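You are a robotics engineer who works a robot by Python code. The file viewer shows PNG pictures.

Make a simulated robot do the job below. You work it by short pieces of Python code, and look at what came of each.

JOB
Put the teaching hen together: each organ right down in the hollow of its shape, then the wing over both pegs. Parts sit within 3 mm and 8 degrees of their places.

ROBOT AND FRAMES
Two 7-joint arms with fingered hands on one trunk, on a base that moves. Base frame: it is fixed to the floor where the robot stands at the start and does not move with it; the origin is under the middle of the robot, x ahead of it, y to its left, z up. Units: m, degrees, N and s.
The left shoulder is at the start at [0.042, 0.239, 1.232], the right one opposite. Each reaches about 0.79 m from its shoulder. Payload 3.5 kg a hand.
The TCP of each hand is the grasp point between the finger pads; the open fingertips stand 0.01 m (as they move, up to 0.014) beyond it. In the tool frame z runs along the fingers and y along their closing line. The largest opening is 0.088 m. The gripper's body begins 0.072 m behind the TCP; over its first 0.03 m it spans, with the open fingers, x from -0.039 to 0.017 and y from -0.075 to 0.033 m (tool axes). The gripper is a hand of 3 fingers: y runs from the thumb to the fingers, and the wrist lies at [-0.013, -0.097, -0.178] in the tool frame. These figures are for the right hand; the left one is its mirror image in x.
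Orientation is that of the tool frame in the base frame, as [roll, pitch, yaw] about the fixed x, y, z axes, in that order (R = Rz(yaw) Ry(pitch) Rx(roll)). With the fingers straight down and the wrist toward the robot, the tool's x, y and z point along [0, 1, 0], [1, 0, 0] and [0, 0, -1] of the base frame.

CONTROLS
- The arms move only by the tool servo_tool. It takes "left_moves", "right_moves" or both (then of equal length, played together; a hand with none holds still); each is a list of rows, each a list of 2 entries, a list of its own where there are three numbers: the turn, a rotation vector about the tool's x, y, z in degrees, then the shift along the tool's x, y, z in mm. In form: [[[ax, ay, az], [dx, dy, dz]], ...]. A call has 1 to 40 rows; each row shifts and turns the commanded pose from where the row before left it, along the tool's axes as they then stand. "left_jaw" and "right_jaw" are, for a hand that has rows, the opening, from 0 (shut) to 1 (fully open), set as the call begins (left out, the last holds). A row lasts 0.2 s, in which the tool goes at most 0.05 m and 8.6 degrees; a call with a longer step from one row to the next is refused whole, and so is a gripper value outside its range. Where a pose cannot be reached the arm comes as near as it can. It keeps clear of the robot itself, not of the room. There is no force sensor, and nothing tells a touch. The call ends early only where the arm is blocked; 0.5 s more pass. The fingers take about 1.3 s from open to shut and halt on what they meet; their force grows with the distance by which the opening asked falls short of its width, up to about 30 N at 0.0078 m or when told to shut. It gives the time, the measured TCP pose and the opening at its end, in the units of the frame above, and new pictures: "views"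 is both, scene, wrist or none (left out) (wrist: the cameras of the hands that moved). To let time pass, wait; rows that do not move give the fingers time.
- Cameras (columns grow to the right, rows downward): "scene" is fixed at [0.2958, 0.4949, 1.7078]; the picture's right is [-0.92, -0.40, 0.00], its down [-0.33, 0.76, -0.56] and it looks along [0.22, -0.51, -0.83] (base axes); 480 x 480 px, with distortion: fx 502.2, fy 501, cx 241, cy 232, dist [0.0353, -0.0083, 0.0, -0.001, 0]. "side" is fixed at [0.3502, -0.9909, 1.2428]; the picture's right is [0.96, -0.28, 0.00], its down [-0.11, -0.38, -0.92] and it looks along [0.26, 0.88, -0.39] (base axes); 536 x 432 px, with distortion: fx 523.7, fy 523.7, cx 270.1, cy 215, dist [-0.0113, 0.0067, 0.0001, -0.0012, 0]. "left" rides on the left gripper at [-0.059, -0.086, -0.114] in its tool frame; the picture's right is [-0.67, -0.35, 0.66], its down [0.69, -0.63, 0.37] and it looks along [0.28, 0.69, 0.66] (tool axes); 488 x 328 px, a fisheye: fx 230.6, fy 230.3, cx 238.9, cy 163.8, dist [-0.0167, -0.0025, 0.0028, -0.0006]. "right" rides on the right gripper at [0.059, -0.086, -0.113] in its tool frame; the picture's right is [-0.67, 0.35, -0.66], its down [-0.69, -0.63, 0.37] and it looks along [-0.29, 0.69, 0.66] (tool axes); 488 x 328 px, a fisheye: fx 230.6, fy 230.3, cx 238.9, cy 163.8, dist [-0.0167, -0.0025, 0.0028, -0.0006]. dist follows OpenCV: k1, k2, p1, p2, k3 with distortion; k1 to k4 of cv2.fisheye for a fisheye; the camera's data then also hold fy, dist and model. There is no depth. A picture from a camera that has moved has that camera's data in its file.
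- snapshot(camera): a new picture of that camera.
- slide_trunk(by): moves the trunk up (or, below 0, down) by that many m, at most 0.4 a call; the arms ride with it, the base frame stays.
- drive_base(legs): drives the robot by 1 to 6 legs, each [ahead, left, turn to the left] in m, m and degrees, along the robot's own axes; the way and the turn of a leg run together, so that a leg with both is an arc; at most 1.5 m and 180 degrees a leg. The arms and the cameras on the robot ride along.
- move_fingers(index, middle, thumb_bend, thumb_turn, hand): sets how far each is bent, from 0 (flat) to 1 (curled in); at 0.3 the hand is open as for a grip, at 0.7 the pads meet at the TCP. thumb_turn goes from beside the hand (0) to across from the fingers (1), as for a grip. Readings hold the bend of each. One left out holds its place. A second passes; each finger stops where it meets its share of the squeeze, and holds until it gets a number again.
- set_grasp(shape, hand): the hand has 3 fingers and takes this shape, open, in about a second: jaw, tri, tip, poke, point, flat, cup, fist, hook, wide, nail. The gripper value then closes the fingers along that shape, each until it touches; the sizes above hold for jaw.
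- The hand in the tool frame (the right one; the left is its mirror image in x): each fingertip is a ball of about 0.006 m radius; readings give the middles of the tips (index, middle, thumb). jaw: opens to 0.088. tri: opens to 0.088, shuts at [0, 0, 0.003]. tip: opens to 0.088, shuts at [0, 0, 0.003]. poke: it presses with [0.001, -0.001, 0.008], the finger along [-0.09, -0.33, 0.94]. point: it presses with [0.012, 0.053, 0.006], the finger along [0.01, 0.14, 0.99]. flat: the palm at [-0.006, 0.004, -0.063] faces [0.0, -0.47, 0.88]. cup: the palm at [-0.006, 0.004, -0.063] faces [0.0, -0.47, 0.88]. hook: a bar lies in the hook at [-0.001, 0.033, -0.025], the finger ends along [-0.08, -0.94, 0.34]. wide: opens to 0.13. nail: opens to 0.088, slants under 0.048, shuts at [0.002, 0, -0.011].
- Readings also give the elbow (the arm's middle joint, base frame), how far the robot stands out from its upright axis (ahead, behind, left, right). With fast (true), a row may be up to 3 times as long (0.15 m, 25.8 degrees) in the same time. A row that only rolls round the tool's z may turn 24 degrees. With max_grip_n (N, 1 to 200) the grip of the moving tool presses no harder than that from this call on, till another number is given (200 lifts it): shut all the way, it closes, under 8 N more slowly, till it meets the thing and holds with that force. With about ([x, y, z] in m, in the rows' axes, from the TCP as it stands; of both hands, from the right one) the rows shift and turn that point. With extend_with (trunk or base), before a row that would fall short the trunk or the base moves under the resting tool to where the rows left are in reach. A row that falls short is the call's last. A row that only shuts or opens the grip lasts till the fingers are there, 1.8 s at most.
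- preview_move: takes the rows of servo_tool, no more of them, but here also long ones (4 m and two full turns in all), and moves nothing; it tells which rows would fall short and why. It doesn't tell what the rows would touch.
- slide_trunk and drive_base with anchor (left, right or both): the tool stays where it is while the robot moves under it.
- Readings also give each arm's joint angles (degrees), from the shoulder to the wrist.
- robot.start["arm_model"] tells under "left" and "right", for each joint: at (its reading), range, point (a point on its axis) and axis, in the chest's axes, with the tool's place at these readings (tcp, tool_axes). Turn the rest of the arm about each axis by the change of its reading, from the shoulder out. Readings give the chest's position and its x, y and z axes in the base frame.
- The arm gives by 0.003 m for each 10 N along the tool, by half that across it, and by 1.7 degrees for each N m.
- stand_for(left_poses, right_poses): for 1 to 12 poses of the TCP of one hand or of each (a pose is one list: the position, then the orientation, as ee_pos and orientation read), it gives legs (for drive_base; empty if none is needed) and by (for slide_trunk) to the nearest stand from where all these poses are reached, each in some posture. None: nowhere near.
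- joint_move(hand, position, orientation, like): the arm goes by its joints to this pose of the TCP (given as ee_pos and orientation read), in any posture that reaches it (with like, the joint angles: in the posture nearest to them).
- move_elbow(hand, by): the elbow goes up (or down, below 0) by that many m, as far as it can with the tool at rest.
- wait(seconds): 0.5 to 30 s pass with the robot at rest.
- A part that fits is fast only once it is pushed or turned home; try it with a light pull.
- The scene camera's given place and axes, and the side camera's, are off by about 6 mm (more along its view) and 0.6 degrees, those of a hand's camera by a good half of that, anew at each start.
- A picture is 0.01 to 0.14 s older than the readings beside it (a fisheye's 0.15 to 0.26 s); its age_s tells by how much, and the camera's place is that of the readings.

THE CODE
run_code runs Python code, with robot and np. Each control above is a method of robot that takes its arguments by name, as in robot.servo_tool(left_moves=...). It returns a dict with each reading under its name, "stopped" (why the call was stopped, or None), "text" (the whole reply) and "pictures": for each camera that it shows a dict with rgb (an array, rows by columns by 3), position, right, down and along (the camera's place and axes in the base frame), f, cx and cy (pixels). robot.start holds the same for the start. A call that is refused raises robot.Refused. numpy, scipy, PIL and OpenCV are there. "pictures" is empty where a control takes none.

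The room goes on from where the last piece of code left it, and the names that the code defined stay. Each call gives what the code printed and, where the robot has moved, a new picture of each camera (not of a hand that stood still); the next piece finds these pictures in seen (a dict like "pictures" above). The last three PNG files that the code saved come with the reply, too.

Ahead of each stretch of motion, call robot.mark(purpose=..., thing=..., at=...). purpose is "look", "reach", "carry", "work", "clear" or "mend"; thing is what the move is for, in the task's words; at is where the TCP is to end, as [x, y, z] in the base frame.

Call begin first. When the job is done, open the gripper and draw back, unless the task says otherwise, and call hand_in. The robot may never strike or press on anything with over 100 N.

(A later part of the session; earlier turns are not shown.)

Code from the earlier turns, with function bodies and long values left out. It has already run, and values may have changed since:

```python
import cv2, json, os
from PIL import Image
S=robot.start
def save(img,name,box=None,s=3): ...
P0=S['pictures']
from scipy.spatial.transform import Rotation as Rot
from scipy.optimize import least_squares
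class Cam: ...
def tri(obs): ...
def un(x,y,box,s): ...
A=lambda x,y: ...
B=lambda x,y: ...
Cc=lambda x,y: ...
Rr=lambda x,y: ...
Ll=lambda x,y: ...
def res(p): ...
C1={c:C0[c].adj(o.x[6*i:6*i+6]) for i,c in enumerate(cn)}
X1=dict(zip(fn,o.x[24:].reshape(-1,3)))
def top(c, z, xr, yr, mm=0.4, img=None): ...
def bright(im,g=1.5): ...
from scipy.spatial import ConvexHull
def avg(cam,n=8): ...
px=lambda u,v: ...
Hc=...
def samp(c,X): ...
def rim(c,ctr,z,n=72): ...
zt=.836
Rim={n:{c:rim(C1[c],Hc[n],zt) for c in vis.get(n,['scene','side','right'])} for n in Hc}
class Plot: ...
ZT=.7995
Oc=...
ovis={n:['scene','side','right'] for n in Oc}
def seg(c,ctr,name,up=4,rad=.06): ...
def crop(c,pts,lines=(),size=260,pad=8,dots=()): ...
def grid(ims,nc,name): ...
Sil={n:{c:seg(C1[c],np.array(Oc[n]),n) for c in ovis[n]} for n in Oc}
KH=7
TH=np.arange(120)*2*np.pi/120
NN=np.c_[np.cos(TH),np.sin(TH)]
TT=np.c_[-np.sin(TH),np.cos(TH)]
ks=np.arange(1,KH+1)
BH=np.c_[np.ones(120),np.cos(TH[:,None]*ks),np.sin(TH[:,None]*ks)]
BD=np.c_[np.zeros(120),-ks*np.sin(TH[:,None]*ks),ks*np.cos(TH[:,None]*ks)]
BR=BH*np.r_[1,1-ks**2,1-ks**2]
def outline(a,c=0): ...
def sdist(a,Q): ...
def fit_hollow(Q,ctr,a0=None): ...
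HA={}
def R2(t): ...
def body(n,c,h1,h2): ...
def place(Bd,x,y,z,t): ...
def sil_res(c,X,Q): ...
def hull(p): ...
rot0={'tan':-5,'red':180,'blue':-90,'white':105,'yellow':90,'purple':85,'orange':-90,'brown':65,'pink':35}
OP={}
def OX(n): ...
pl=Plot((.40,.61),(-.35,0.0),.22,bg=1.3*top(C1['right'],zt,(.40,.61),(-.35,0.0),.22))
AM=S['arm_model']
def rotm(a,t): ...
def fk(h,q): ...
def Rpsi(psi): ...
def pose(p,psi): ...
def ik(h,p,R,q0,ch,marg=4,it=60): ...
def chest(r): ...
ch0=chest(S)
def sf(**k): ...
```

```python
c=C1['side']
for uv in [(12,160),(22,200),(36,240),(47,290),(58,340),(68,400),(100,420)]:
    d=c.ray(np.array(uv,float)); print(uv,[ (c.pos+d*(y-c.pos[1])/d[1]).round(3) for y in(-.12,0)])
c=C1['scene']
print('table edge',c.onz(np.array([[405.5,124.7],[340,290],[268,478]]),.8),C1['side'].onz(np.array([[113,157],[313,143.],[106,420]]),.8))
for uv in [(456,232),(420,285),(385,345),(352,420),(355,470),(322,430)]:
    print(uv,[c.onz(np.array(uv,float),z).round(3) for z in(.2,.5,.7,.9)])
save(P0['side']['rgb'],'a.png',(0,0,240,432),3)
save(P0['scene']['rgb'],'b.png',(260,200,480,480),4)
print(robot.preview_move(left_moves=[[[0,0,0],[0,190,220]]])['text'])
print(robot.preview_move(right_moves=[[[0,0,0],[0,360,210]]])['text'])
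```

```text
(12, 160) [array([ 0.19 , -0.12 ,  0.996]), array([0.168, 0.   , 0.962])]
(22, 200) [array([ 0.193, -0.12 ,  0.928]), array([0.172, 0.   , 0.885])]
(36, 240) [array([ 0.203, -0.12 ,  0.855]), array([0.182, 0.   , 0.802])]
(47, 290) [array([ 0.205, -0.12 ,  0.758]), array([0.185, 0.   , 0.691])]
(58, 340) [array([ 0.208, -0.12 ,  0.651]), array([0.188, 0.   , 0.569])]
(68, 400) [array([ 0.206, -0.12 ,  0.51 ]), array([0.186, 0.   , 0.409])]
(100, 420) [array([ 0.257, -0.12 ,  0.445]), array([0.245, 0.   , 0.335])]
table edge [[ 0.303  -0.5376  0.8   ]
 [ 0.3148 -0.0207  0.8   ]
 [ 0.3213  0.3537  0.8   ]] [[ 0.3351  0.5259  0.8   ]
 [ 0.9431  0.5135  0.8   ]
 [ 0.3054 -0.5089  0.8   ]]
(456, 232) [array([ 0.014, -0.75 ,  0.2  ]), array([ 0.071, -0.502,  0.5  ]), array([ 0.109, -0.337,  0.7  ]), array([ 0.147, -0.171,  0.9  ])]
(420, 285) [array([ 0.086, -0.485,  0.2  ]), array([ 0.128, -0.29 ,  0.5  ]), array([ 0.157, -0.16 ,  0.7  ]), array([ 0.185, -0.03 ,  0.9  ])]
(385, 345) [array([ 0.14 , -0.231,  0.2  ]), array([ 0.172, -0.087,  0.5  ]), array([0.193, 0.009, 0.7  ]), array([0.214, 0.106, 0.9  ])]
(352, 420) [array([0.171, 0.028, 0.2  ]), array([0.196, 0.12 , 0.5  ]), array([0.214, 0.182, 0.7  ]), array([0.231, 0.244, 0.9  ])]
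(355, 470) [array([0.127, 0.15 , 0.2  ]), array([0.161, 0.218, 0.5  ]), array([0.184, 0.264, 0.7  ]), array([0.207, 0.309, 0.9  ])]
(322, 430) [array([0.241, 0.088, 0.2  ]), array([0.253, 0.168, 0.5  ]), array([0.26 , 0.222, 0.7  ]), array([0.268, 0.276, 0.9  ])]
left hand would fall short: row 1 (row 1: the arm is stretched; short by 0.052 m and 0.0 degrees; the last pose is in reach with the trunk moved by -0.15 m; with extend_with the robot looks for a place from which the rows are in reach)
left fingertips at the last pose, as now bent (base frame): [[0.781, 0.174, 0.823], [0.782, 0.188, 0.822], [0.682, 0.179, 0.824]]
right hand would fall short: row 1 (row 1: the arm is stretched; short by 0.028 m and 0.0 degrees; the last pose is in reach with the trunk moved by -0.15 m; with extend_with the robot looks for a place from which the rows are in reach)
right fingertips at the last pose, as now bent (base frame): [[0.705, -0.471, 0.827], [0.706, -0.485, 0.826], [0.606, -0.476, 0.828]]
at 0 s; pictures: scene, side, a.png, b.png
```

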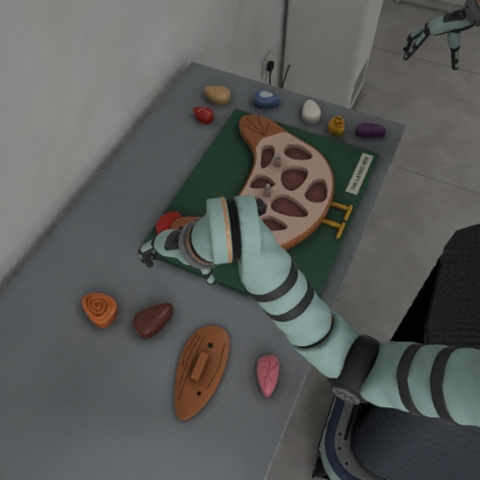

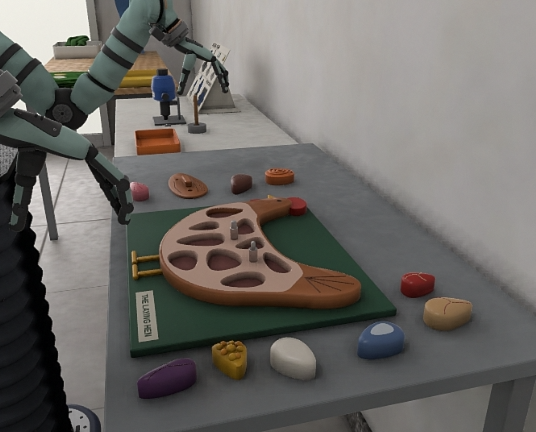

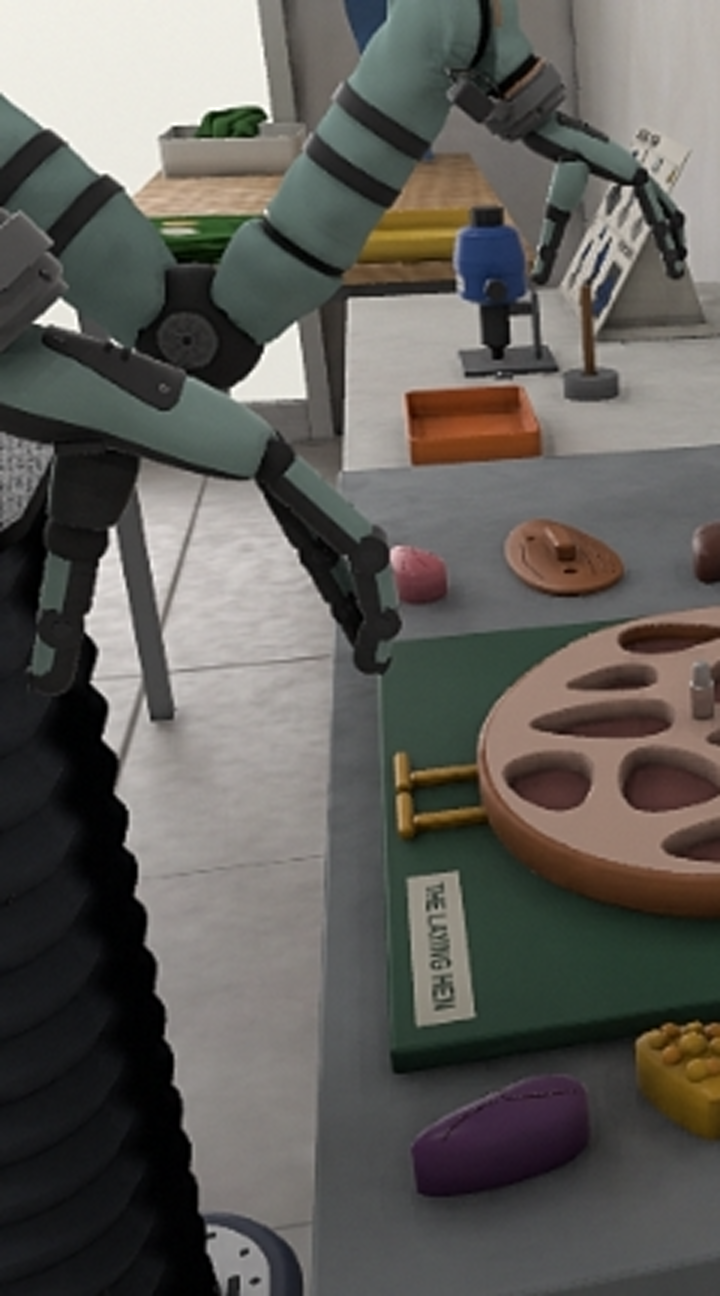

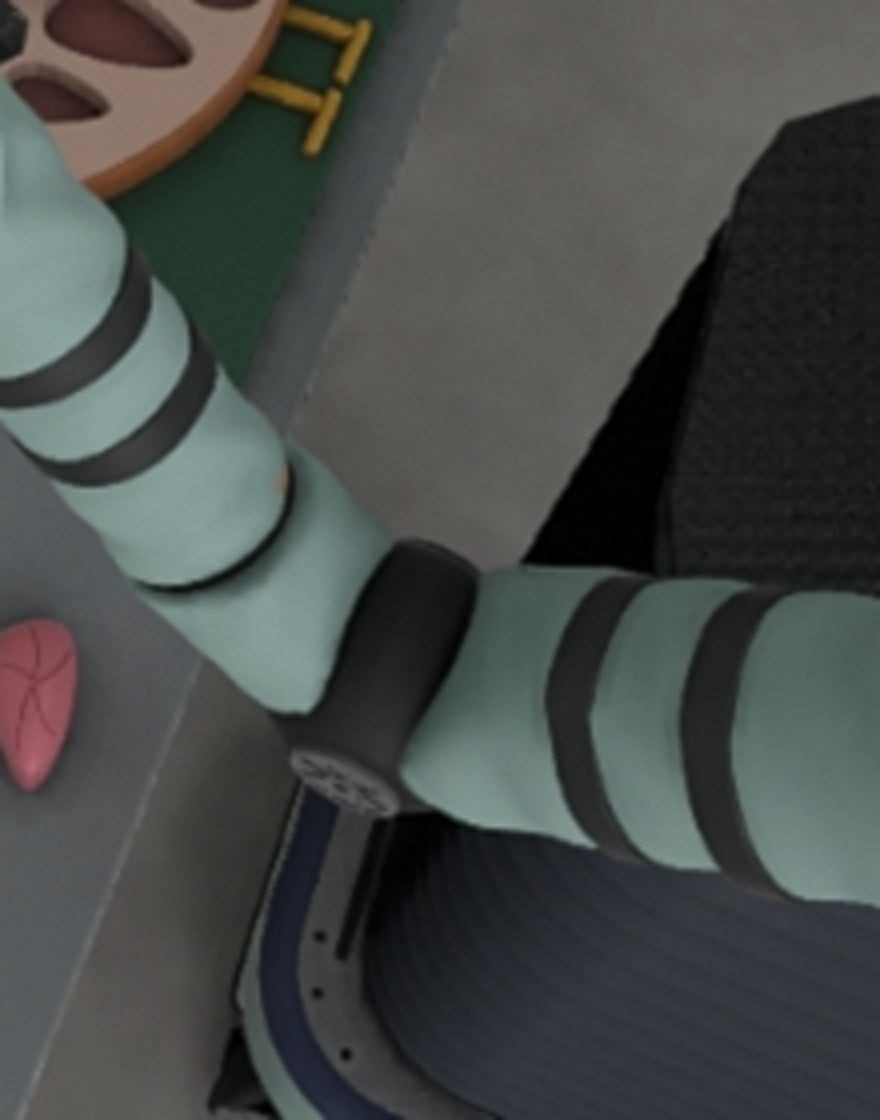

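```python
cur=S
def TR(r,h): return np.array(r[h+'_ee_pos']),Rot.from_euler('xyz',r[h+'_orientation'],degrees=True).as_matrix()
def row(p0,R0,p1,R1): return [list(map(float,np.degrees(Rot.from_matrix(R0.T@R1).as_rotvec()))),list(map(float,R0.T@(p1-p0)*1000))]
p0,R0=TR(S,'right')
for z in (.825,.65,.5):
  for x in (.66,.70,.72,.74,.78,.82,.86):
    t=robot.preview_move(right_moves=[row(p0,R0,np.array([x,-.24,z]),Rpsi(0))])['text'].split('\n')[0]
    print(z,x,t[:260],'|',sf(right_poses=[pose([x,-.24,z],0)]).replace('\n',' '))
```

```text
0.825 0.66 every row is in reach | legs: [] by: -0.2
0.825 0.7 right hand would fall short: row 1 (row 1: the arm is stretched; short by 0.013 m and 0.0 degrees; the last pose is in reach with the trunk moved by -0.1 m; with extend_with the robot looks for a place from which the rows are in reach) | legs: [] by: -0.3
0.825 0.72 right hand would fall short: row 1 (row 1: the arm is stretched; short by 0.034 m and 0.0 degrees; the last pose is in reach with the trunk moved by -0.15 m; with extend_with the robot looks for a place from which the rows are in reach) | legs: [[0.075, 0.0, 0.0]] by: -0.2
0.825 0.74 right hand would fall short: row 1 (row 1: the arm is stretched; short by 0.055 m and 0.0 degrees; the last pose is in reach with the trunk moved by -0.15 m; with extend_with the robot looks for a place from which the rows are in reach) | legs: [[0.075, 0.0, 0.0]] by: -0.2
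0.825 0.78 right hand would fall short: row 1 (row 1: the arm is stretched; short by 0.097 m and 0.0 degrees; the last pose is in reach with the trunk moved by -0.25 m; with extend_with the robot looks for a place from which the rows are in reach) | legs: [[0.15, 0.0, 0.0]] by: -0.2
0.825 0.82 right hand would fall short: row 1 (row 1: the arm is stretched; short by 0.138 m and 0.0 degrees; the last pose is in reach with the trunk moved by -0.3 m; with extend_with the robot looks for a place from which the rows are in reach) | legs: [[0.15, 0.0, 0.0]] by: -0.2
0.825 0.86 right hand would fall short: row 1 (row 1: the arm is stretched; short by 0.179 m and 0.0 degrees; the last pose is in reach with the trunk moved by -0.3 m; with extend_with the robot looks for a place from which the rows are in reach) | legs: [[0.225, 0.0, 0.0]] by: -0.2
0.65 0.66 right hand would fall short: row 1 (row 1: the arm is stretched; short by 0.075 m and 0.0 degrees; the last pose is in reach with the trunk moved by -0.15 m; with extend_with the robot looks for a place from which the rows are in reach) | legs: [] by: -0.3
0.65 0.7 right hand would fall short: row 1 (row 1: the arm is stretched; short by 0.111 m and 0.0 degrees; the last pose is in reach with the trunk moved by -0.2 m; with extend_with the robot looks for a place from which the rows are in reach) | legs: [] by: -0.3
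0.65 0.72 right hand would fall short: row 1 (row 1: the arm is stretched; short by 0.129 m and 0.0 degrees; the last pose is in reach with the trunk moved by -0.2 m; with extend_with the robot looks for a place from which the rows are in reach) | legs: [] by: -0.3
0.65 0.74 right hand would fall short: row 1 (row 1: the arm is stretched; short by 0.147 m and 0.0 degrees; the last pose is in reach with the trunk moved by -0.2 m; with extend_with the robot looks for a place from which the rows are in reach) | legs: [[0.075, 0.0, 0.0]] by: -0.3
0.65 0.78 right hand would fall short: row 1 (row 1: the arm is stretched; short by 0.183 m and 0.0 degrees; the last pose is in reach with the trunk moved by -0.25 m; with extend_with the robot looks for a place from which the rows are in reach) | legs: [[0.075, 0.0, 0.0]] by: -0.3
0.65 0.82 right hand would fall short: row 1 (row 1: the arm is stretched; short by 0.219 m and 0.0 degrees; the last pose is in reach with the trunk moved by -0.3 m; with extend_with the robot looks for a place from which the rows are in reach) | legs: [[0.225, 0.0, 0.0]] by: -0.2
0.65 0.86 right hand would fall short: row 1 (row 1: the arm is stretched; short by 0.256 m and 0.0 degrees; the last pose is in reach with the trunk moved by -0.3 m; with extend_with the robot looks for a place from which the rows are in reach) | legs: [[0.225, 0.0, 0.0]] by: -0.2
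0.5 0.66 right hand would fall short: row 1 (row 1: the arm is stretched; short by 0.187 m and 0.0 degrees; the last pose is in reach with the trunk moved by -0.2 m; with extend_with the robot looks for a place from which the rows are in reach) | legs: [] by: -0.3
0.5 0.7 right hand would fall short: row 1 (row 1: the arm is stretched; short by 0.218 m and 0.0 degrees; the last pose is in reach with the trunk moved by -0.25 m; with extend_with the robot looks for a place from which the rows are in reach) | legs: [[0.075, 0.0, 0.0]] by: -0.3
0.5 0.72 right hand would fall short: row 1 (row 1: the arm is stretched; short by 0.233 m and 0.0 degrees; the last pose is in reach with the trunk moved by -0.25 m; with extend_with the robot looks for a place from which the rows are in reach) | legs: [[0.075, 0.0, 0.0]] by: -0.3
0.5 0.74 right hand would fall short: row 1 (row 1: the arm is stretched; short by 0.25 m and 0.0 degrees; the last pose is in reach with the trunk moved by -0.3 m; with extend_with the robot looks for a place from which the rows are in reach) | legs: [[0.075, 0.0, 0.0]] by: -0.3
0.5 0.78 right hand would fall short: row 1 (row 1: the arm is stretched; short by 0.28 m and 0.0 degrees; the last pose is in reach with the trunk moved by -0.3 m; with extend_with the robot looks for a place from which the rows are in reach) | legs: [[0.225, 0.075, 0.0], [0.0, 0.0, 15.0]] by: -0.2
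0.5 0.82 right hand would fall short: row 1 (row 1: the arm is stretched; short by 0.312 m and 0.0 degrees; the last pose is in reach with the trunk moved by -0.3 m; with extend_with the robot looks for a place from which the rows are in reach) | legs: [[0.225, 0.075, 0.0], [0.0, 0.0, 15.0]] by: -0.2
0.5 0.86 right hand would fall short: row 1 (row 1: the arm is stretched; short by 0.345 m and 0.0 degrees; no clear posture reaches the last pose from here; it does with the base 0.1 m ahead and 0.0 to the left and the trunk moved by -0.3; with extend_with the robot l | legs: [[0.225, 0.075, 0.0], [0.0, 0.0, 15.0]] by: -0.2
at 0 s; pictures: scene, side
```

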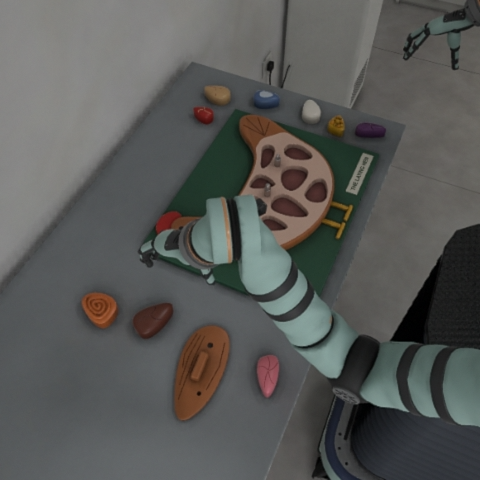

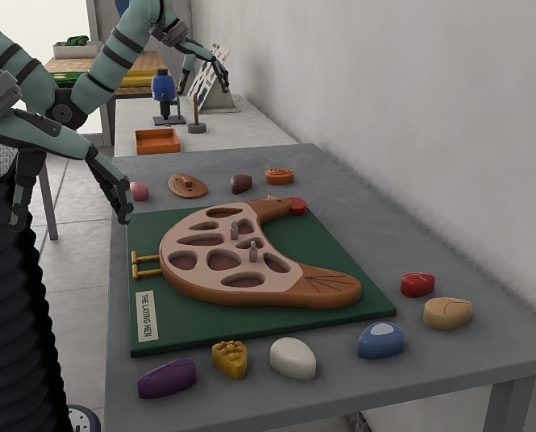

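```python
import re
def need(h,p,psi,r=None):
    r=r or cur; p0,R0=TR(r,h)
    t=robot.preview_move(**{h+'_moves':[row(p0,R0,np.array(p),Rpsi(psi))]})['text'].split('\n')[0]
    if 'every row' in t: return '0'
    m=re.search(r'last pose is in reach with the trunk moved by (-?[\d.]+) m',t)
    if m: return m.group(1)
    return t[34:230]
for z in (1.05,.825,.6):
    print(z,[(round(x,2),need('right',[x,-.24,z],0)[:6]) for x in np.arange(.68,.98,.02)])
```

```text
1.05 [(np.float64(0.68), '0'), (np.float64(0.7), '0'), (np.float64(0.72), '0'), (np.float64(0.74), '0'), (np.float64(0.76), '-0.1'), (np.float64(0.78), '-0.2'), (np.float64(0.8), ' (row '), (np.float64(0.82), ' (row '), (np.float64(0.84), ' (row '), (np.float64(0.86), ' (row '), (np.float64(0.88), ' (row '), (np.float64(0.9), ' (row '), (np.float64(0.92), ' (row '), (np.float64(0.94), ' (row '), (np.float64(0.96), ' (row ')]
0.825 [(np.float64(0.68), '0'), (np.float64(0.7), '-0.1'), (np.float64(0.72), '-0.15'), (np.float64(0.74), '-0.15'), (np.float64(0.76), '-0.2'), (np.float64(0.78), '-0.25'), (np.float64(0.8), '-0.25'), (np.float64(0.82), '-0.3'), (np.float64(0.84), '-0.25'), (np.float64(0.86), '-0.3'), (np.float64(0.88), ' (row '), (np.float64(0.9), ' (row '), (np.float64(0.92), ' (row '), (np.float64(0.94), ' (row '), (np.float64(0.96), ' (row ')]
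0.6 [(np.float64(0.68), '-0.2'), (np.float64(0.7), '-0.2'), (np.float64(0.72), '-0.2'), (np.float64(0.74), '-0.25'), (np.float64(0.76), '-0.25'), (np.float64(0.78), '-0.3'), (np.float64(0.8), '-0.3'), (np.float64(0.82), '-0.3'), (np.float64(0.84), '-0.3'), (np.float64(0.86), '-0.3'), (np.float64(0.88), ' (row '), (np.float64(0.9), ' (row '), (np.float64(0.92), ' (row '), (np.float64(0.94), ' (row '), (np.float64(0.96), ' (row ')]
at 0 s; pictures: scene, side
```

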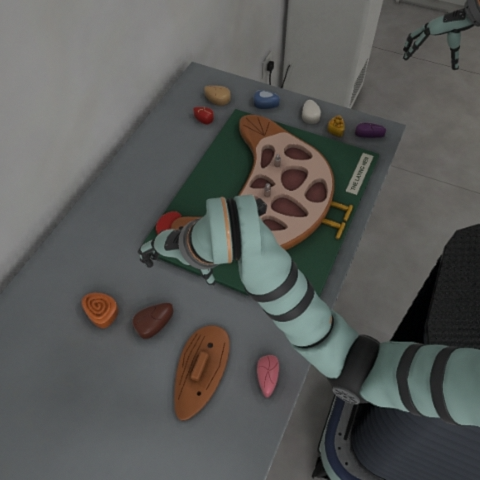

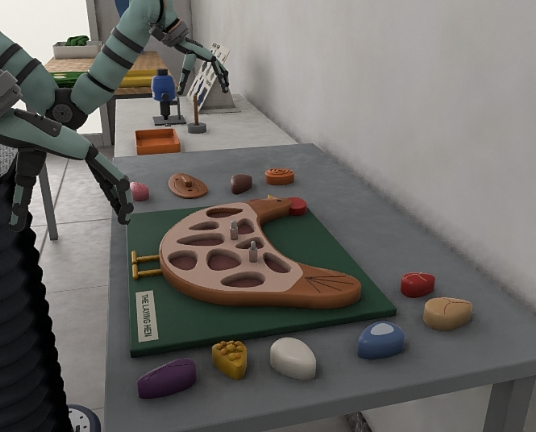

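```python
CL=.0015
PEG=[X1['peg1'][:2],X1['peg2'][:2]]
def contact(n,psi,s,side):
    # ball centre on a line parallel to the closing line, offset s along tool x ; hollow frame
    y=np.array([np.cos(np.radians(psi)),np.sin(np.radians(psi))]); x=np.array([-y[1],y[0]])
    h=BH@HA[n]-CL+.006; ny=NN@y*side; m=ny>.05
    t=(h[m]-s*(NN[m]@x))/ny[m]; i=t.argmin()
    nn=NN[m][i]; return s*x+side*t[i]*y, np.degrees(np.arctan2(nn@x,side*(nn@y))), t[i]
def grasp(n,psi,s,hand):
    sg=1 if hand=='right' else -1
    th=contact(n,psi,s,-1); f1=contact(n,psi,s+sg*.005,1); f2=contact(n,psi,s-sg*.009,1)
    return th,f1,f2
def room(n,P):
    P=P+Hc[n]; d={m:sdist(HA[m],(P-Hc[m])[None])[0]+CL-.006 for m in HA if m!=n}
    for i,p in enumerate(PEG): d['peg%d'%(i+1)]=np.linalg.norm(P-p)-.012
    k=min(d,key=d.get); return '%s:%.0f'%(k,d[k]*1000)
HAND={n:'right' for n in Oc}; HAND.update(pink='left',brown='left',orange='left')
for n in Oc:
    print(n,'rot',np.degrees(OP[n][2]).round())
    for psi in range(-180,180,10):
        best=None
        for s in np.arange(-.016,.0161,.001):
            g=grasp(n,psi,s,HAND[n]); sc=max(abs(g[0][1]),abs(g[1][1]+g[2][1])/2)+abs(s)*400
            if best is None or sc<best[0]: best=(sc,s,g)
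        sc,s,g=best; w=g[0][2]+(g[1][2]+g[2][2])/2-.012
        if sc<13 and w<.066: print('   psi',psi,'pick %.0f'%((psi+np.degrees(OP[n][2])+180)%360-180),'s %.0f'%(s*1000),'w %.0f'%(w*1000),'ang',[round(c[1]) for c in g],'df %.1f'%((g[1][2]-g[2][2])*1000),[room(n,c[0]) for c in g])
```

```text
ink:22', 'brown:23', 'brown:36']
   psi -170 pick -1 s 0 w 51 ang [4, 41, -52] df 1.7 ['tan:19', 'brown:20', 'brown:34']
   psi -160 pick 9 s -2 w 51 ang [2, 40, -38] df -2.9 ['tan:11', 'brown:17', 'brown:30']
   psi -100 pick 69 s 10 w 35 ang [-7, 13, 1] df -1.8 ['tan:7', 'brown:8', 'brown:7']
   psi -90 pick 79 s 12 w 33 ang [-3, 12, -3] df -0.7 ['tan:9', 'brown:10', 'brown:7']
   psi -80 pick 89 s 10 w 33 ang [-2, 11, -13] df 1.1 ['tan:13', 'brown:11', 'brown:7']
   psi -70 pick 99 s 8 w 33 ang [5, 13, -20] df 2.5 ['tan:18', 'brown:13', 'brown:7']
   psi -60 pick 109 s 6 w 33 ang [9, 12, -30] df 3.4 ['tan:23', 'brown:15', 'brown:7']
   psi 0 pick 169 s -2 w 53 ang [9, 3, -27] df 2.4 ['brown:29', 'tan:21', 'pink:20']
   psi 10 pick 179 s 2 w 54 ang [4, 8, -13] df 1.0 ['brown:27', 'tan:12', 'pink:22']
   psi 20 pick -171 s 5 w 53 ang [-7, 31, -11] df -1.3 ['brown:24', 'tan:6', 'tan:17']
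   psi 70 pick -121 s -3 w 35 ang [-11, 29, -10] df -3.6 ['brown:7', 'tan:13', 'tan:5']
   psi 80 pick -111 s -6 w 34 ang [-4, 22, -14] df -2.1 ['brown:7', 'tan:14', 'tan:5']
   psi 90 pick -101 s -7 w 33 ang [0, 15, -9] df -1.5 ['brown:7', 'tan:17', 'tan:6']
   psi 100 pick -91 s -9 w 33 ang [4, 5, -10] df 0.3 ['brown:8', 'tan:19', 'tan:7']
   psi 110 pick -81 s -8 w 33 ang [8, -2, -14] df 1.6 ['brown:9', 'tan:23', 'tan:11']
blue rot -76.0
   psi -180 pick 104 s -9 w 45 ang [0, 9, -12] df -0.2 ['orange:8', 'brown:59', 'brown:48']
   psi -170 pick 114 s -7 w 45 ang [7, 2, -7] df 0.5 ['orange:9', 'orange:59', 'brown:54']
   psi -100 pick -176 s 4 w 66 ang [8, 22, -38] df 2.7 ['brown:10', 'orange:29', 'orange:41']
   psi -80 pick -156 s -1 w 65 ang [-2, 23, -22] df -1.4 ['brown:20', 'orange:19', 'orange:33']
   psi -70 pick -146 s -3 w 64 ang [-7, 25, -5] df -2.3 ['brown:27', 'orange:15', 'orange:28']
   psi -20 pick -96 s 7 w 48 ang [-8, 14, 5] df -2.5 ['brown:48', 'orange:6', 'orange:6']
   psi -10 pick -86 s 11 w 46 ang [-4, 10, 1] df -1.4 ['brown:50', 'orange:9', 'orange:6']
   psi 0 pick -76 s 12 w 45 ang [0, 6, -6] df -0.1 ['brown:53', 'orange:12', 'orange:6']
   psi 10 pick -66 s 11 w 45 ang [4, 5, -13] df 1.5 ['brown:57', 'orange:14', 'orange:7']
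   psi 20 pick -56 s 8 w 46 ang [8, 7, -20] df 3.1 ['orange:59', 'brown:16', 'orange:8']
   psi 110 pick 34 s 4 w 64 ang [-10, 22, -8] df -1.7 ['orange:21', 'brown:33', 'brown:20']
   psi 160 pick 84 s -3 w 47 ang [-8, 23, -10] df -2.8 ['orange:5', 'brown:56', 'brown:43']
   psi 170 pick 94 s -5 w 45 ang [-4, 16, -8] df -2.2 ['orange:6', 'brown:58', 'brown:47']
white rot 118.0
   psi -180 pick -62 s 1 w 64 ang [3, 33, -33] df 0.1 ['purple:16', 'orange:41', 'orange:27']
   psi -170 pick -52 s -2 w 63 ang [-8, 32, -19] df -1.6 ['purple:12', 'orange:44', 'orange:31']
   psi -110 pick 8 s 6 w 45 ang [-5, 14, -1] df -1.7 ['orange:21', 'purple:61', 'orange:60']
   psi -100 pick 18 s 4 w 44 ang [-4, 7, -8] df 0.0 ['orange:16', 'purple:58', 'orange:61']
   psi -90 pick 28 s 4 w 43 ang [0, 6, -12] df 1.1 ['orange:14', 'purple:55', 'orange:63']
   psi -80 pick 38 s 4 w 44 ang [4, 2, -16] df 2.0 ['orange:12', 'purple:50', 'purple:62']
   psi -70 pick 48 s 4 w 45 ang [11, -2, -20] df 2.8 ['orange:11', 'purple:45', 'purple:58']
   psi -10 pick 108 s -2 w 64 ang [5, 4, -23] df 2.1 ['orange:30', 'purple:17', 'purple:29']
   psi 0 pick 118 s 1 w 65 ang [0, 12, -15] df 0.5 ['orange:34', 'purple:13', 'purple:21']
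   psi 10 pick 128 s 3 w 64 ang [-8, 20, -10] df -1.2 ['orange:39', 'purple:13', 'purple:15']
   psi 60 pick 178 s -2 w 46 ang [-9, 21, -3] df -2.7 ['orange:60', 'orange:18', 'purple:18']
   psi 70 pick -172 s -3 w 45 ang [-5, 17, -4] df -1.8 ['orange:62', 'orange:15', 'peg1:21']
   psi 80 pick -162 s -4 w 44 ang [-1, 10, -8] df -0.6 ['purple:62', 'orange:14', 'peg1:21']
   psi 90 pick -152 s -3 w 43 ang [3, 6, -9] df 0.2 ['purple:59', 'orange:12', 'orange:18']
   psi 100 pick -142 s -2 w 44 ang [7, 2, -13] df 1.1 ['purple:56', 'orange:11', 'orange:15']
   psi 110 pick -132 s -2 w 45 ang [11, -2, -17] df 2.5 ['purple:52', 'orange:11', 'orange:13']
   psi 170 pick -72 s 4 w 63 ang [8, 19, -35] df 1.9 ['purple:23', 'orange:37', 'orange:23']
yellow rot 85.0
   psi -150 pick -65 s -4 w 52 ang [9, 24, -39] df -0.2 ['pink:24', 'orange:8', 'orange:9']
   psi -140 pick -55 s -4 w 52 ang [-8, 23, -10] df -2.7 ['pink:18', 'orange:11', 'orange:6']
   psi -80 pick 5 s 7 w 38 ang [-8, 26, -13] df 0.1 ['pink:13', 'purple:12', 'purple:13']
   psi -70 pick 15 s 3 w 36 ang [-4, 19, -23] df 2.2 ['peg2:9', 'purple:12', 'purple:12']
   psi -60 pick 25 s 2 w 36 ang [0, 21, -27] df 1.7 ['peg2:6', 'purple:16', 'purple:11']
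   psi -50 pick 35 s 1 w 36 ang [7, 17, -31] df 0.9 ['peg2:3', 'purple:19', 'purple:10']
   psi 10 pick 95 s 0 w 50 ang [10, -4, -22] df 3.5 ['orange:7', 'pink:33', 'purple:33']
   psi 30 pick 115 s 7 w 52 ang [-3, 30, -21] df 0.5 ['orange:6', 'pink:16', 'pink:30']
   psi 60 pick 145 s 0 w 44 ang [-12, 42, -21] df -4.5 ['orange:17', 'pink:12', 'pink:19']
   psi 70 pick 155 s -3 w 42 ang [-8, 35, -16] df -4.3 ['purple:18', 'pink:12', 'pink:17']
   psi 80 pick 165 s -6 w 41 ang [-7, 28, -14] df -3.4 ['purple:13', 'pink:13', 'pink:15']
   psi 90 pick 175 s -8 w 40 ang [-6, 18, -6] df -2.6 ['purple:10', 'pink:13', 'pink:13']
   psi 100 pick -175 s -8 w 38 ang [-2, 11, -1] df -1.5 ['purple:10', 'peg2:12', 'pink:12']
   psi 110 pick -165 s -5 w 38 ang [2, 7, -2] df -0.6 ['purple:11', 'peg2:7', 'pink:13']
   psi 120 pick -155 s -2 w 37 ang [-3, 3, -9] df 0.6 ['purple:12', 'peg2:3', 'peg2:12']
   psi 130 pick -145 s 2 w 38 ang [4, -1, -13] df 1.8 ['purple:12', 'peg2:3', 'peg2:6']
purple rot 94.0
   psi -180 pick -86 s 4 w 28 ang [-9, 9, 0] df -1.4 ['peg1:46', 'white:17', 'peg1:6']
   psi -170 pick -76 s 2 w 27 ang [-2, 2, -7] df 0.8 ['peg1:43', 'white:16', 'peg1:7']
   psi -160 pick -66 s 3 w 27 ang [5, -5, -14] df 2.6 ['peg1:42', 'white:14', 'peg1:11']
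   psi 0 pick 94 s -5 w 28 ang [-6, 12, 3] df -2.1 ['peg1:14', 'peg1:44', 'white:50']
   psi 10 pick 104 s -4 w 27 ang [1, 5, -4] df -0.2 ['peg1:16', 'peg1:41', 'peg1:49']
   psi 20 pick 114 s -3 w 28 ang [8, -2, -11] df 1.7 ['white:16', 'peg1:39', 'peg1:46']
orange rot -106.0
   psi -180 pick 74 s 4 w 53 ang [0, -6, 3] df -0.7 ['peg1:7', 'blue:6', 'blue:10']
   psi -170 pick 84 s 3 w 54 ang [1, -13, -4] df -2.4 ['peg1:13', 'blue:7', 'blue:13']
   psi -20 pick -126 s -3 w 54 ang [-8, 2, 20] df 2.9 ['blue:5', 'peg1:3', 'peg1:6']
   psi -10 pick -116 s -7 w 53 ang [-4, -5, 10] df 1.0 ['blue:7', 'peg1:2', 'peg1:7']
   psi 0 pick -106 s -4 w 52 ang [3, -3, 9] df 0.8 ['blue:7', 'peg1:4', 'peg1:15']
   psi 10 pick -96 s -8 w 54 ang [7, -13, 2] df -1.2 ['blue:11', 'peg1:5', 'peg1:17']
   psi 160 pick 54 s 3 w 54 ang [-8, 5, 14] df 2.6 ['peg1:2', 'blue:6', 'blue:7']
   psi 170 pick 64 s 4 w 53 ang [-4, 1, 7] df 1.0 ['peg1:3', 'blue:5', 'blue:8']
brown rot 68.0
   psi -100 pick -32 s 11 w 50 ang [-4, -5, 4] df -0.2 ['red:7', 'orange:11', 'orange:4']
   psi -90 pick -22 s 11 w 51 ang [0, -12, 6] df -1.4 ['red:7', 'orange:7', 'orange:4']
   psi -80 pick -12 s 7 w 52 ang [7, -22, 8] df -3.1 ['red:9', 'orange:6', 'orange:5']
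   psi -70 pick -2 s 4 w 54 ang [11, -29, 7] df -3.7 ['red:12', 'orange:5', 'orange:7']
   psi 80 pick 148 s -16 w 51 ang [-1, -2, 7] df 0.7 ['orange:5', 'red:8', 'red:7']
   psi 90 pick 158 s -15 w 51 ang [3, -6, 0] df -0.7 ['orange:4', 'red:7', 'red:8']
pink rot 39.0
   psi -30 pick 9 s -10 w 38 ang [-9, 0, 15] df 2.4 ['red:20', 'yellow:20', 'yellow:34']
   psi -20 pick 19 s -11 w 38 ang [-2, -4, 8] df 0.9 ['red:21', 'yellow:24', 'yellow:38']
   psi -10 pick 29 s -10 w 38 ang [5, -8, 4] df -0.6 ['brown:21', 'yellow:29', 'yellow:43']
   psi 70 pick 109 s 0 w 65 ang [-11, -28, 47] df 1.8 ['peg2:9', 'tan:28', 'tan:18']
   psi 150 pick -171 s 8 w 39 ang [-9, 3, 12] df 1.9 ['yellow:27', 'red:20', 'red:22']
   psi 160 pick -161 s 10 w 38 ang [-2, -4, 8] df 0.6 ['yellow:30', 'red:20', 'brown:18']
   psi 170 pick -151 s 8 w 38 ang [2, -11, 1] df -1.5 ['yellow:36', 'red:20', 'brown:17']
at 0 s; pictures: none, as the robot has not moved
```

```python
GR={'pink':(-20,-.010),'brown':(-97,.010),'orange':(0,-.004),'purple':(10,-.004),'yellow':(-68,.003),'white':(-95,.004),'blue':(0,.011),'tan':(90,-.008),'red':(97,-.008)}
for psi in (70,80,90,100,-80,-90,-100):
    for s in (-.012,-.009,-.006,.006,.009,.012):
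        g=grasp('tan',psi,s,'right')
        if max(abs(g[0][1]),abs(g[1][1]+g[2][1])/2)<7: print('tan',psi,s,[round(c[1]) for c in g],[room('tan',c[0]) for c in g])
def gpt(n,psi=None,s=None,hand=None):
    if psi is None: psi,s=GR[n]
    g=grasp(n,psi,s,hand or HAND[n]); y=np.array([np.cos(np.radians(psi)),np.sin(np.radians(psi))]); x=np.array([-y[1],y[0]])
    tf=(g[1][2]+g[2][2])/2
    return s*x+y*(tf-g[0][2])/2, tf+g[0][2]-.012
def wrap(a): return (a+180)%360-180
def pickplace(n,psi=None,s=None,hand=None):
    if psi is None: psi,s=GR[n]
    g,w=gpt(n,psi,s,hand); p=OP[n]
    return (np.r_[p[:2]+R2(p[2])@g,.825],wrap(psi+np.degrees(p[2]))),(np.r_[Hc[n]+g,.85],psi)
def chest_at(bx,by_,hd,dz):
    Rz=Rot.from_euler('z',hd,degrees=True).as_matrix()
    return np.array([bx,by_,0])+Rz@np.array([-.011-.5*dz,-.002,1.23+dz]), Rz@Rot.from_euler('y',3.6-60*dz,degrees=True).as_matrix()
rng=np.random.default_rng(0)
def sols(h,p,R,ch,n=14):
    rg=np.array(AM[h]['range']); out=[]
    for k in range(n):
        q0=np.array([rng.uniform(-10,90),rng.uniform(0,90),rng.uniform(-60,80),rng.uniform(30,110),rng.uniform(-150,150),rng.choice([-1,1])*rng.uniform(40,140),rng.uniform(-120,120)])
        q,e=ik(h,p,R,q0,ch,it=40)
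        if e<1e-3:
            el=ch[0]+ch[1]@fk(h,q)[2][3]; out.append((np.minimum(q-rg[:,0],rg[:,1]-q).min(),q,el))
    return sorted(out,key=lambda t:-t[0])
import time; t0=time.time()
for st in [(.06,-.05,0,-.15),(.06,-.1,0,-.2)]:
  ch=chest_at(*st); print(st)
  for n in ['pink','brown','orange']:
    for p,psi in pickplace(n):
        ss=[s for s in sols('left',p,Rpsi(psi),ch) if s[2][2]>.89]
        print(' ',n,p,round(psi),len(ss),*[(int(s[0]),s[1].round().astype(int).tolist(),s[2].round(2).tolist()) for s in ss[:2]])
print(time.time()-t0)
```

```text
tan 70 0.009 [1, 11, 2] ['red:6', 'red:67', 'pink:68']
tan 80 0.012 [-4, 13, -2] ['red:7', 'red:65', 'red:69']
tan 90 0.009 [-6, 6, -12] ['red:14', 'red:64', 'red:68']
tan 90 0.012 [-3, 15, -9] ['red:11', 'red:63', 'red:67']
tan 100 0.009 [1, 11, -16] ['red:19', 'red:61', 'red:67']
tan 100 0.012 [1, 17, -13] ['red:16', 'red:60', 'red:66']
tan -80 -0.009 [1, 2, -7] ['red:64', 'red:23', 'red:11']
tan -90 -0.012 [-3, 9, -21] ['red:65', 'red:16', 'red:6']
tan -90 -0.009 [3, 9, -6] ['red:66', 'red:18', 'red:7']
tan -90 -0.006 [6, 12, 0] ['red:66', 'red:21', 'red:9']
tan -100 -0.012 [-4, 13, -23] ['red:66', 'red:11', 'red:5']
tan -100 -0.009 [-1, 16, -20] ['red:67', 'red:14', 'red:5']
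tan -100 -0.006 [-1, 19, -11] ['red:68', 'red:16', 'red:6']
(0.06, -0.05, 0, -0.15)
  pink [0.3873 0.1907 0.825 ] 19 0
  pink [ 0.5594 -0.1287  0.85  ] -20 4 (38, [71, 17, -54, 106, 68, -119, 101], [0.45, 0.19, 0.93]) (37, [74, 19, -57, 106, 69, -116, 103], [0.45, 0.19, 0.95])
  brown [0.6323 0.194  0.825 ] -29 7 (35, [37, 47, -12, 108, 81, -94, 33], [0.32, 0.38, 0.9]) (35, [44, 62, -28, 108, 82, -76, 36], [0.33, 0.42, 0.96])
  brown [ 0.4866 -0.1543  0.85  ] -97 5 (41, [70, 20, -51, 102, 98, -90, 12], [0.45, 0.21, 0.94]) (41, [112, 32, -100, 103, 116, -32, -6], [0.48, 0.2, 1.15])
  orange [0.7292 0.2072 0.825 ] -106 0
  orange [ 0.4971 -0.2395  0.85  ] 0 10 (21, [135, -2, -107, 86, 103, -76, 143], [0.41, 0.01, 1.2]) (18, [86, -5, -66, 86, 81, -136, 145], [0.44, 0.05, 0.98])
(0.06, -0.1, 0, -0.2)
  pink [0.3873 0.1907 0.825 ] 19 0
  pink [ 0.5594 -0.1287  0.85  ] -20 3 (10, [106, 41, -81, 121, -153, 94, -119], [0.5, 0.2, 1.07]) (6, [163, 16, -141, 120, 56, -23, 148], [0.38, 0.02, 1.28])
  brown [0.6323 0.194  0.825 ] -29 6 (31, [37, 64, -8, 113, 94, -89, 33], [0.32, 0.39, 0.91]) (6, [82, -16, 76, 115, 85, 157, 29], [0.45, 0.01, 0.89])
  brown [ 0.4866 -0.1543  0.85  ] -97 6 (28, [72, 28, -43, 116, 107, -100, 23], [0.47, 0.19, 0.89]) (27, [78, 34, -50, 116, 107, -89, 20], [0.48, 0.21, 0.93])
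  orange [0.7292 0.2072 0.825 ] -106 10 (29, [91, 51, -69, 31, -96, 120, 35], [0.48, 0.27, 1.02]) (28, [85, 47, -41, 31, -126, 130, 31], [0.48, 0.26, 1.0])
  orange [ 0.4971 -0.2395  0.85  ] 0 6 (8, [100, 8, -69, 104, 105, -144, 163], [0.5, 0.04, 1.0]) (4, [93, 4, -64, 104, 149, 159, -150], [0.49, 0.04, 0.96])
4.069278717041016
at 0 s; pictures: none, as the robot has not moved
```

```python
c=C1['right']
print('leg foot',c.onz(np.array([Rr(490,1235),Rr(475,1215),Rr(510,1260)]),0))
print('leg right-far',C1['side'].onz(np.array([[510,385.]]),.76))
for z in (.1,.2,.3): print(z,c.onz(np.array([Rr(0,860),Rr(90,990),Rr(130,1080),Rr(100,1200),Rr(30,1320)]),z).round(3).tolist())
pl=Plot((-.3,1.0),(-1.2,.6),1.6,bg=1.6*top(c,0.,(-.3,1.0),(-1.2,.6),1.6)); 
for x in np.arange(-.2,1,.2): pl.line(np.array([[x,-1.2],[x,.6]]),(255,255,0),False); pl.text([x,.58],'%.1f'%x,(255,255,0))
for y in np.arange(-1,.6,.2): pl.line(np.array([[-.3,y],[1,y]]),(255,255,0),False); pl.text([-.28,y],'%.1f'%y,(255,255,0))
pl.save('a.png')
save(bright(P0['right']['rgb'],1.6),'b.png',(0,100,300,328),4)
for st in [(.03,-.05,-20,-.1),(.03,-.03,-25,-.1),(.03,-.03,-25,-.13)]:
  ch=chest_at(*st); print(st)
  for n in ['pink','brown','orange']:
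    for p,psi in pickplace(n):
        ss=[s for s in sols('left',p,Rpsi(psi),ch) if s[2][2]>.89]
        print(' ',n,p,round(psi),len(ss),*[(int(s[0]),s[1].round().astype(int).tolist(),s[2].round(2).tolist()) for s in ss[:2]])
```

```text
leg foot [[ 0.3458 -0.4939  0.    ]
 [ 0.3513 -0.4712  0.    ]
 [ 0.3393 -0.5231  0.    ]]
leg right-far [[ 0.818  -0.5529  0.76  ]]
0.1 [[0.232, 0.072, 0.1], [0.227, -0.079, 0.1], [0.202, -0.16, 0.1], [0.106, -0.204, 0.1], [-0.023, -0.214, 0.1]]
0.2 [[0.23, 0.025, 0.2], [0.226, -0.111, 0.2], [0.203, -0.185, 0.2], [0.116, -0.224, 0.2], [-0.001, -0.233, 0.2]]
0.3 [[0.228, -0.022, 0.3], [0.224, -0.144, 0.3], [0.204, -0.209, 0.3], [0.126, -0.245, 0.3], [0.021, -0.253, 0.3]]
(0.03, -0.05, -20, -0.1)
  pink [0.3873 0.1907 0.825 ] 19 0
  pink [ 0.5594 -0.1287  0.85  ] -20 4 (29, [59, 44, -55, 114, 63, -105, 106], [0.47, 0.2, 1.0]) (29, [60, 45, -57, 114, 64, -104, 106], [0.47, 0.2, 1.01])
  brown [0.6323 0.194  0.825 ] -29 11 (38, [6, 69, -1, 106, 79, -63, 26], [0.31, 0.4, 1.01]) (38, [9, 44, 17, 106, 77, -90, 20], [0.29, 0.34, 0.91])
  brown [ 0.4866 -0.1543  0.85  ] -97 9 (34, [41, 27, -25, 109, 92, -104, 9], [0.4, 0.18, 0.9]) (34, [42, 29, -28, 109, 92, -101, 8], [0.41, 0.18, 0.91])
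  orange [0.7292 0.2072 0.825 ] -106 0
  orange [ 0.4971 -0.2395  0.85  ] 0 6 (20, [76, 21, -70, 98, 80, -132, 152], [0.47, 0.05, 1.02]) (17, [53, 5, -45, 97, 58, -147, 133], [0.39, 0.04, 0.92])
(0.03, -0.03, -25, -0.1)
  pink [0.3873 0.1907 0.825 ] 19 0
  pink [ 0.5594 -0.1287  0.85  ] -20 5 (28, [39, 26, -28, 115, 54, -123, 91], [0.41, 0.16, 0.9]) (27, [54, 46, -51, 116, 64, -110, 108], [0.48, 0.2, 0.99])
  brown [0.6323 0.194  0.825 ] -29 12 (34, [5, 40, 24, 110, 76, -94, 21], [0.3, 0.33, 0.9]) (34, [5, 40, 24, 110, 76, -95, 21], [0.3, 0.33, 0.9])
  brown [ 0.4866 -0.1543  0.85  ] -97 6 (31, [46, 44, -38, 112, 91, -83, 11], [0.46, 0.21, 0.96]) (31, [63, 56, -62, 113, 92, -59, 10], [0.5, 0.23, 1.05])
  orange [0.7292 0.2072 0.825 ] -106 12 (23, [59, 61, -43, 25, -103, 113, 33], [0.49, 0.26, 1.06]) (23, [59, 61, -42, 25, -104, 113, 32], [0.49, 0.26, 1.06])
  orange [ 0.4971 -0.2395  0.85  ] 0 1 (12, [54, 9, -45, 98, 64, -151, 141], [0.41, 0.04, 0.92])
(0.03, -0.03, -25, -0.13)
  pink [0.3873 0.1907 0.825 ] 19 0
  pink [ 0.5594 -0.1287  0.85  ] -20 3 (22, [49, 38, -37, 121, 69, -127, 108], [0.47, 0.18, 0.92]) (4, [95, 59, -94, 122, -160, 86, -103], [0.53, 0.18, 1.13])
  brown [0.6323 0.194  0.825 ] -29 10 (29, [-7, 69, 16, 114, 82, -68, 31], [0.32, 0.41, 0.99]) (29, [-6, 111, -18, 114, 68, -20, 50], [0.38, 0.39, 1.18])
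  brown [ 0.4866 -0.1543  0.85  ] -97 5 (25, [48, 44, -34, 118, -139, 90, 144], [0.47, 0.21, 0.93]) (25, [73, 62, -68, 119, 93, -55, 15], [0.52, 0.23, 1.06])
  orange [0.7292 0.2072 0.825 ] -106 13 (40, [63, 75, -65, 43, -76, 102, 42], [0.49, 0.29, 1.07]) (39, [53, 69, -35, 42, -102, 112, 42], [0.48, 0.29, 1.04])
  orange [ 0.4971 -0.2395  0.85  ] 0 3 (7, [71, 21, -58, 104, 138, 156, -149], [0.48, 0.04, 0.96]) (4, [101, 30, -91, 104, -160, 113, -92], [0.51, 0.02, 1.12])
at 0 s; pictures: a.png, b.png
```

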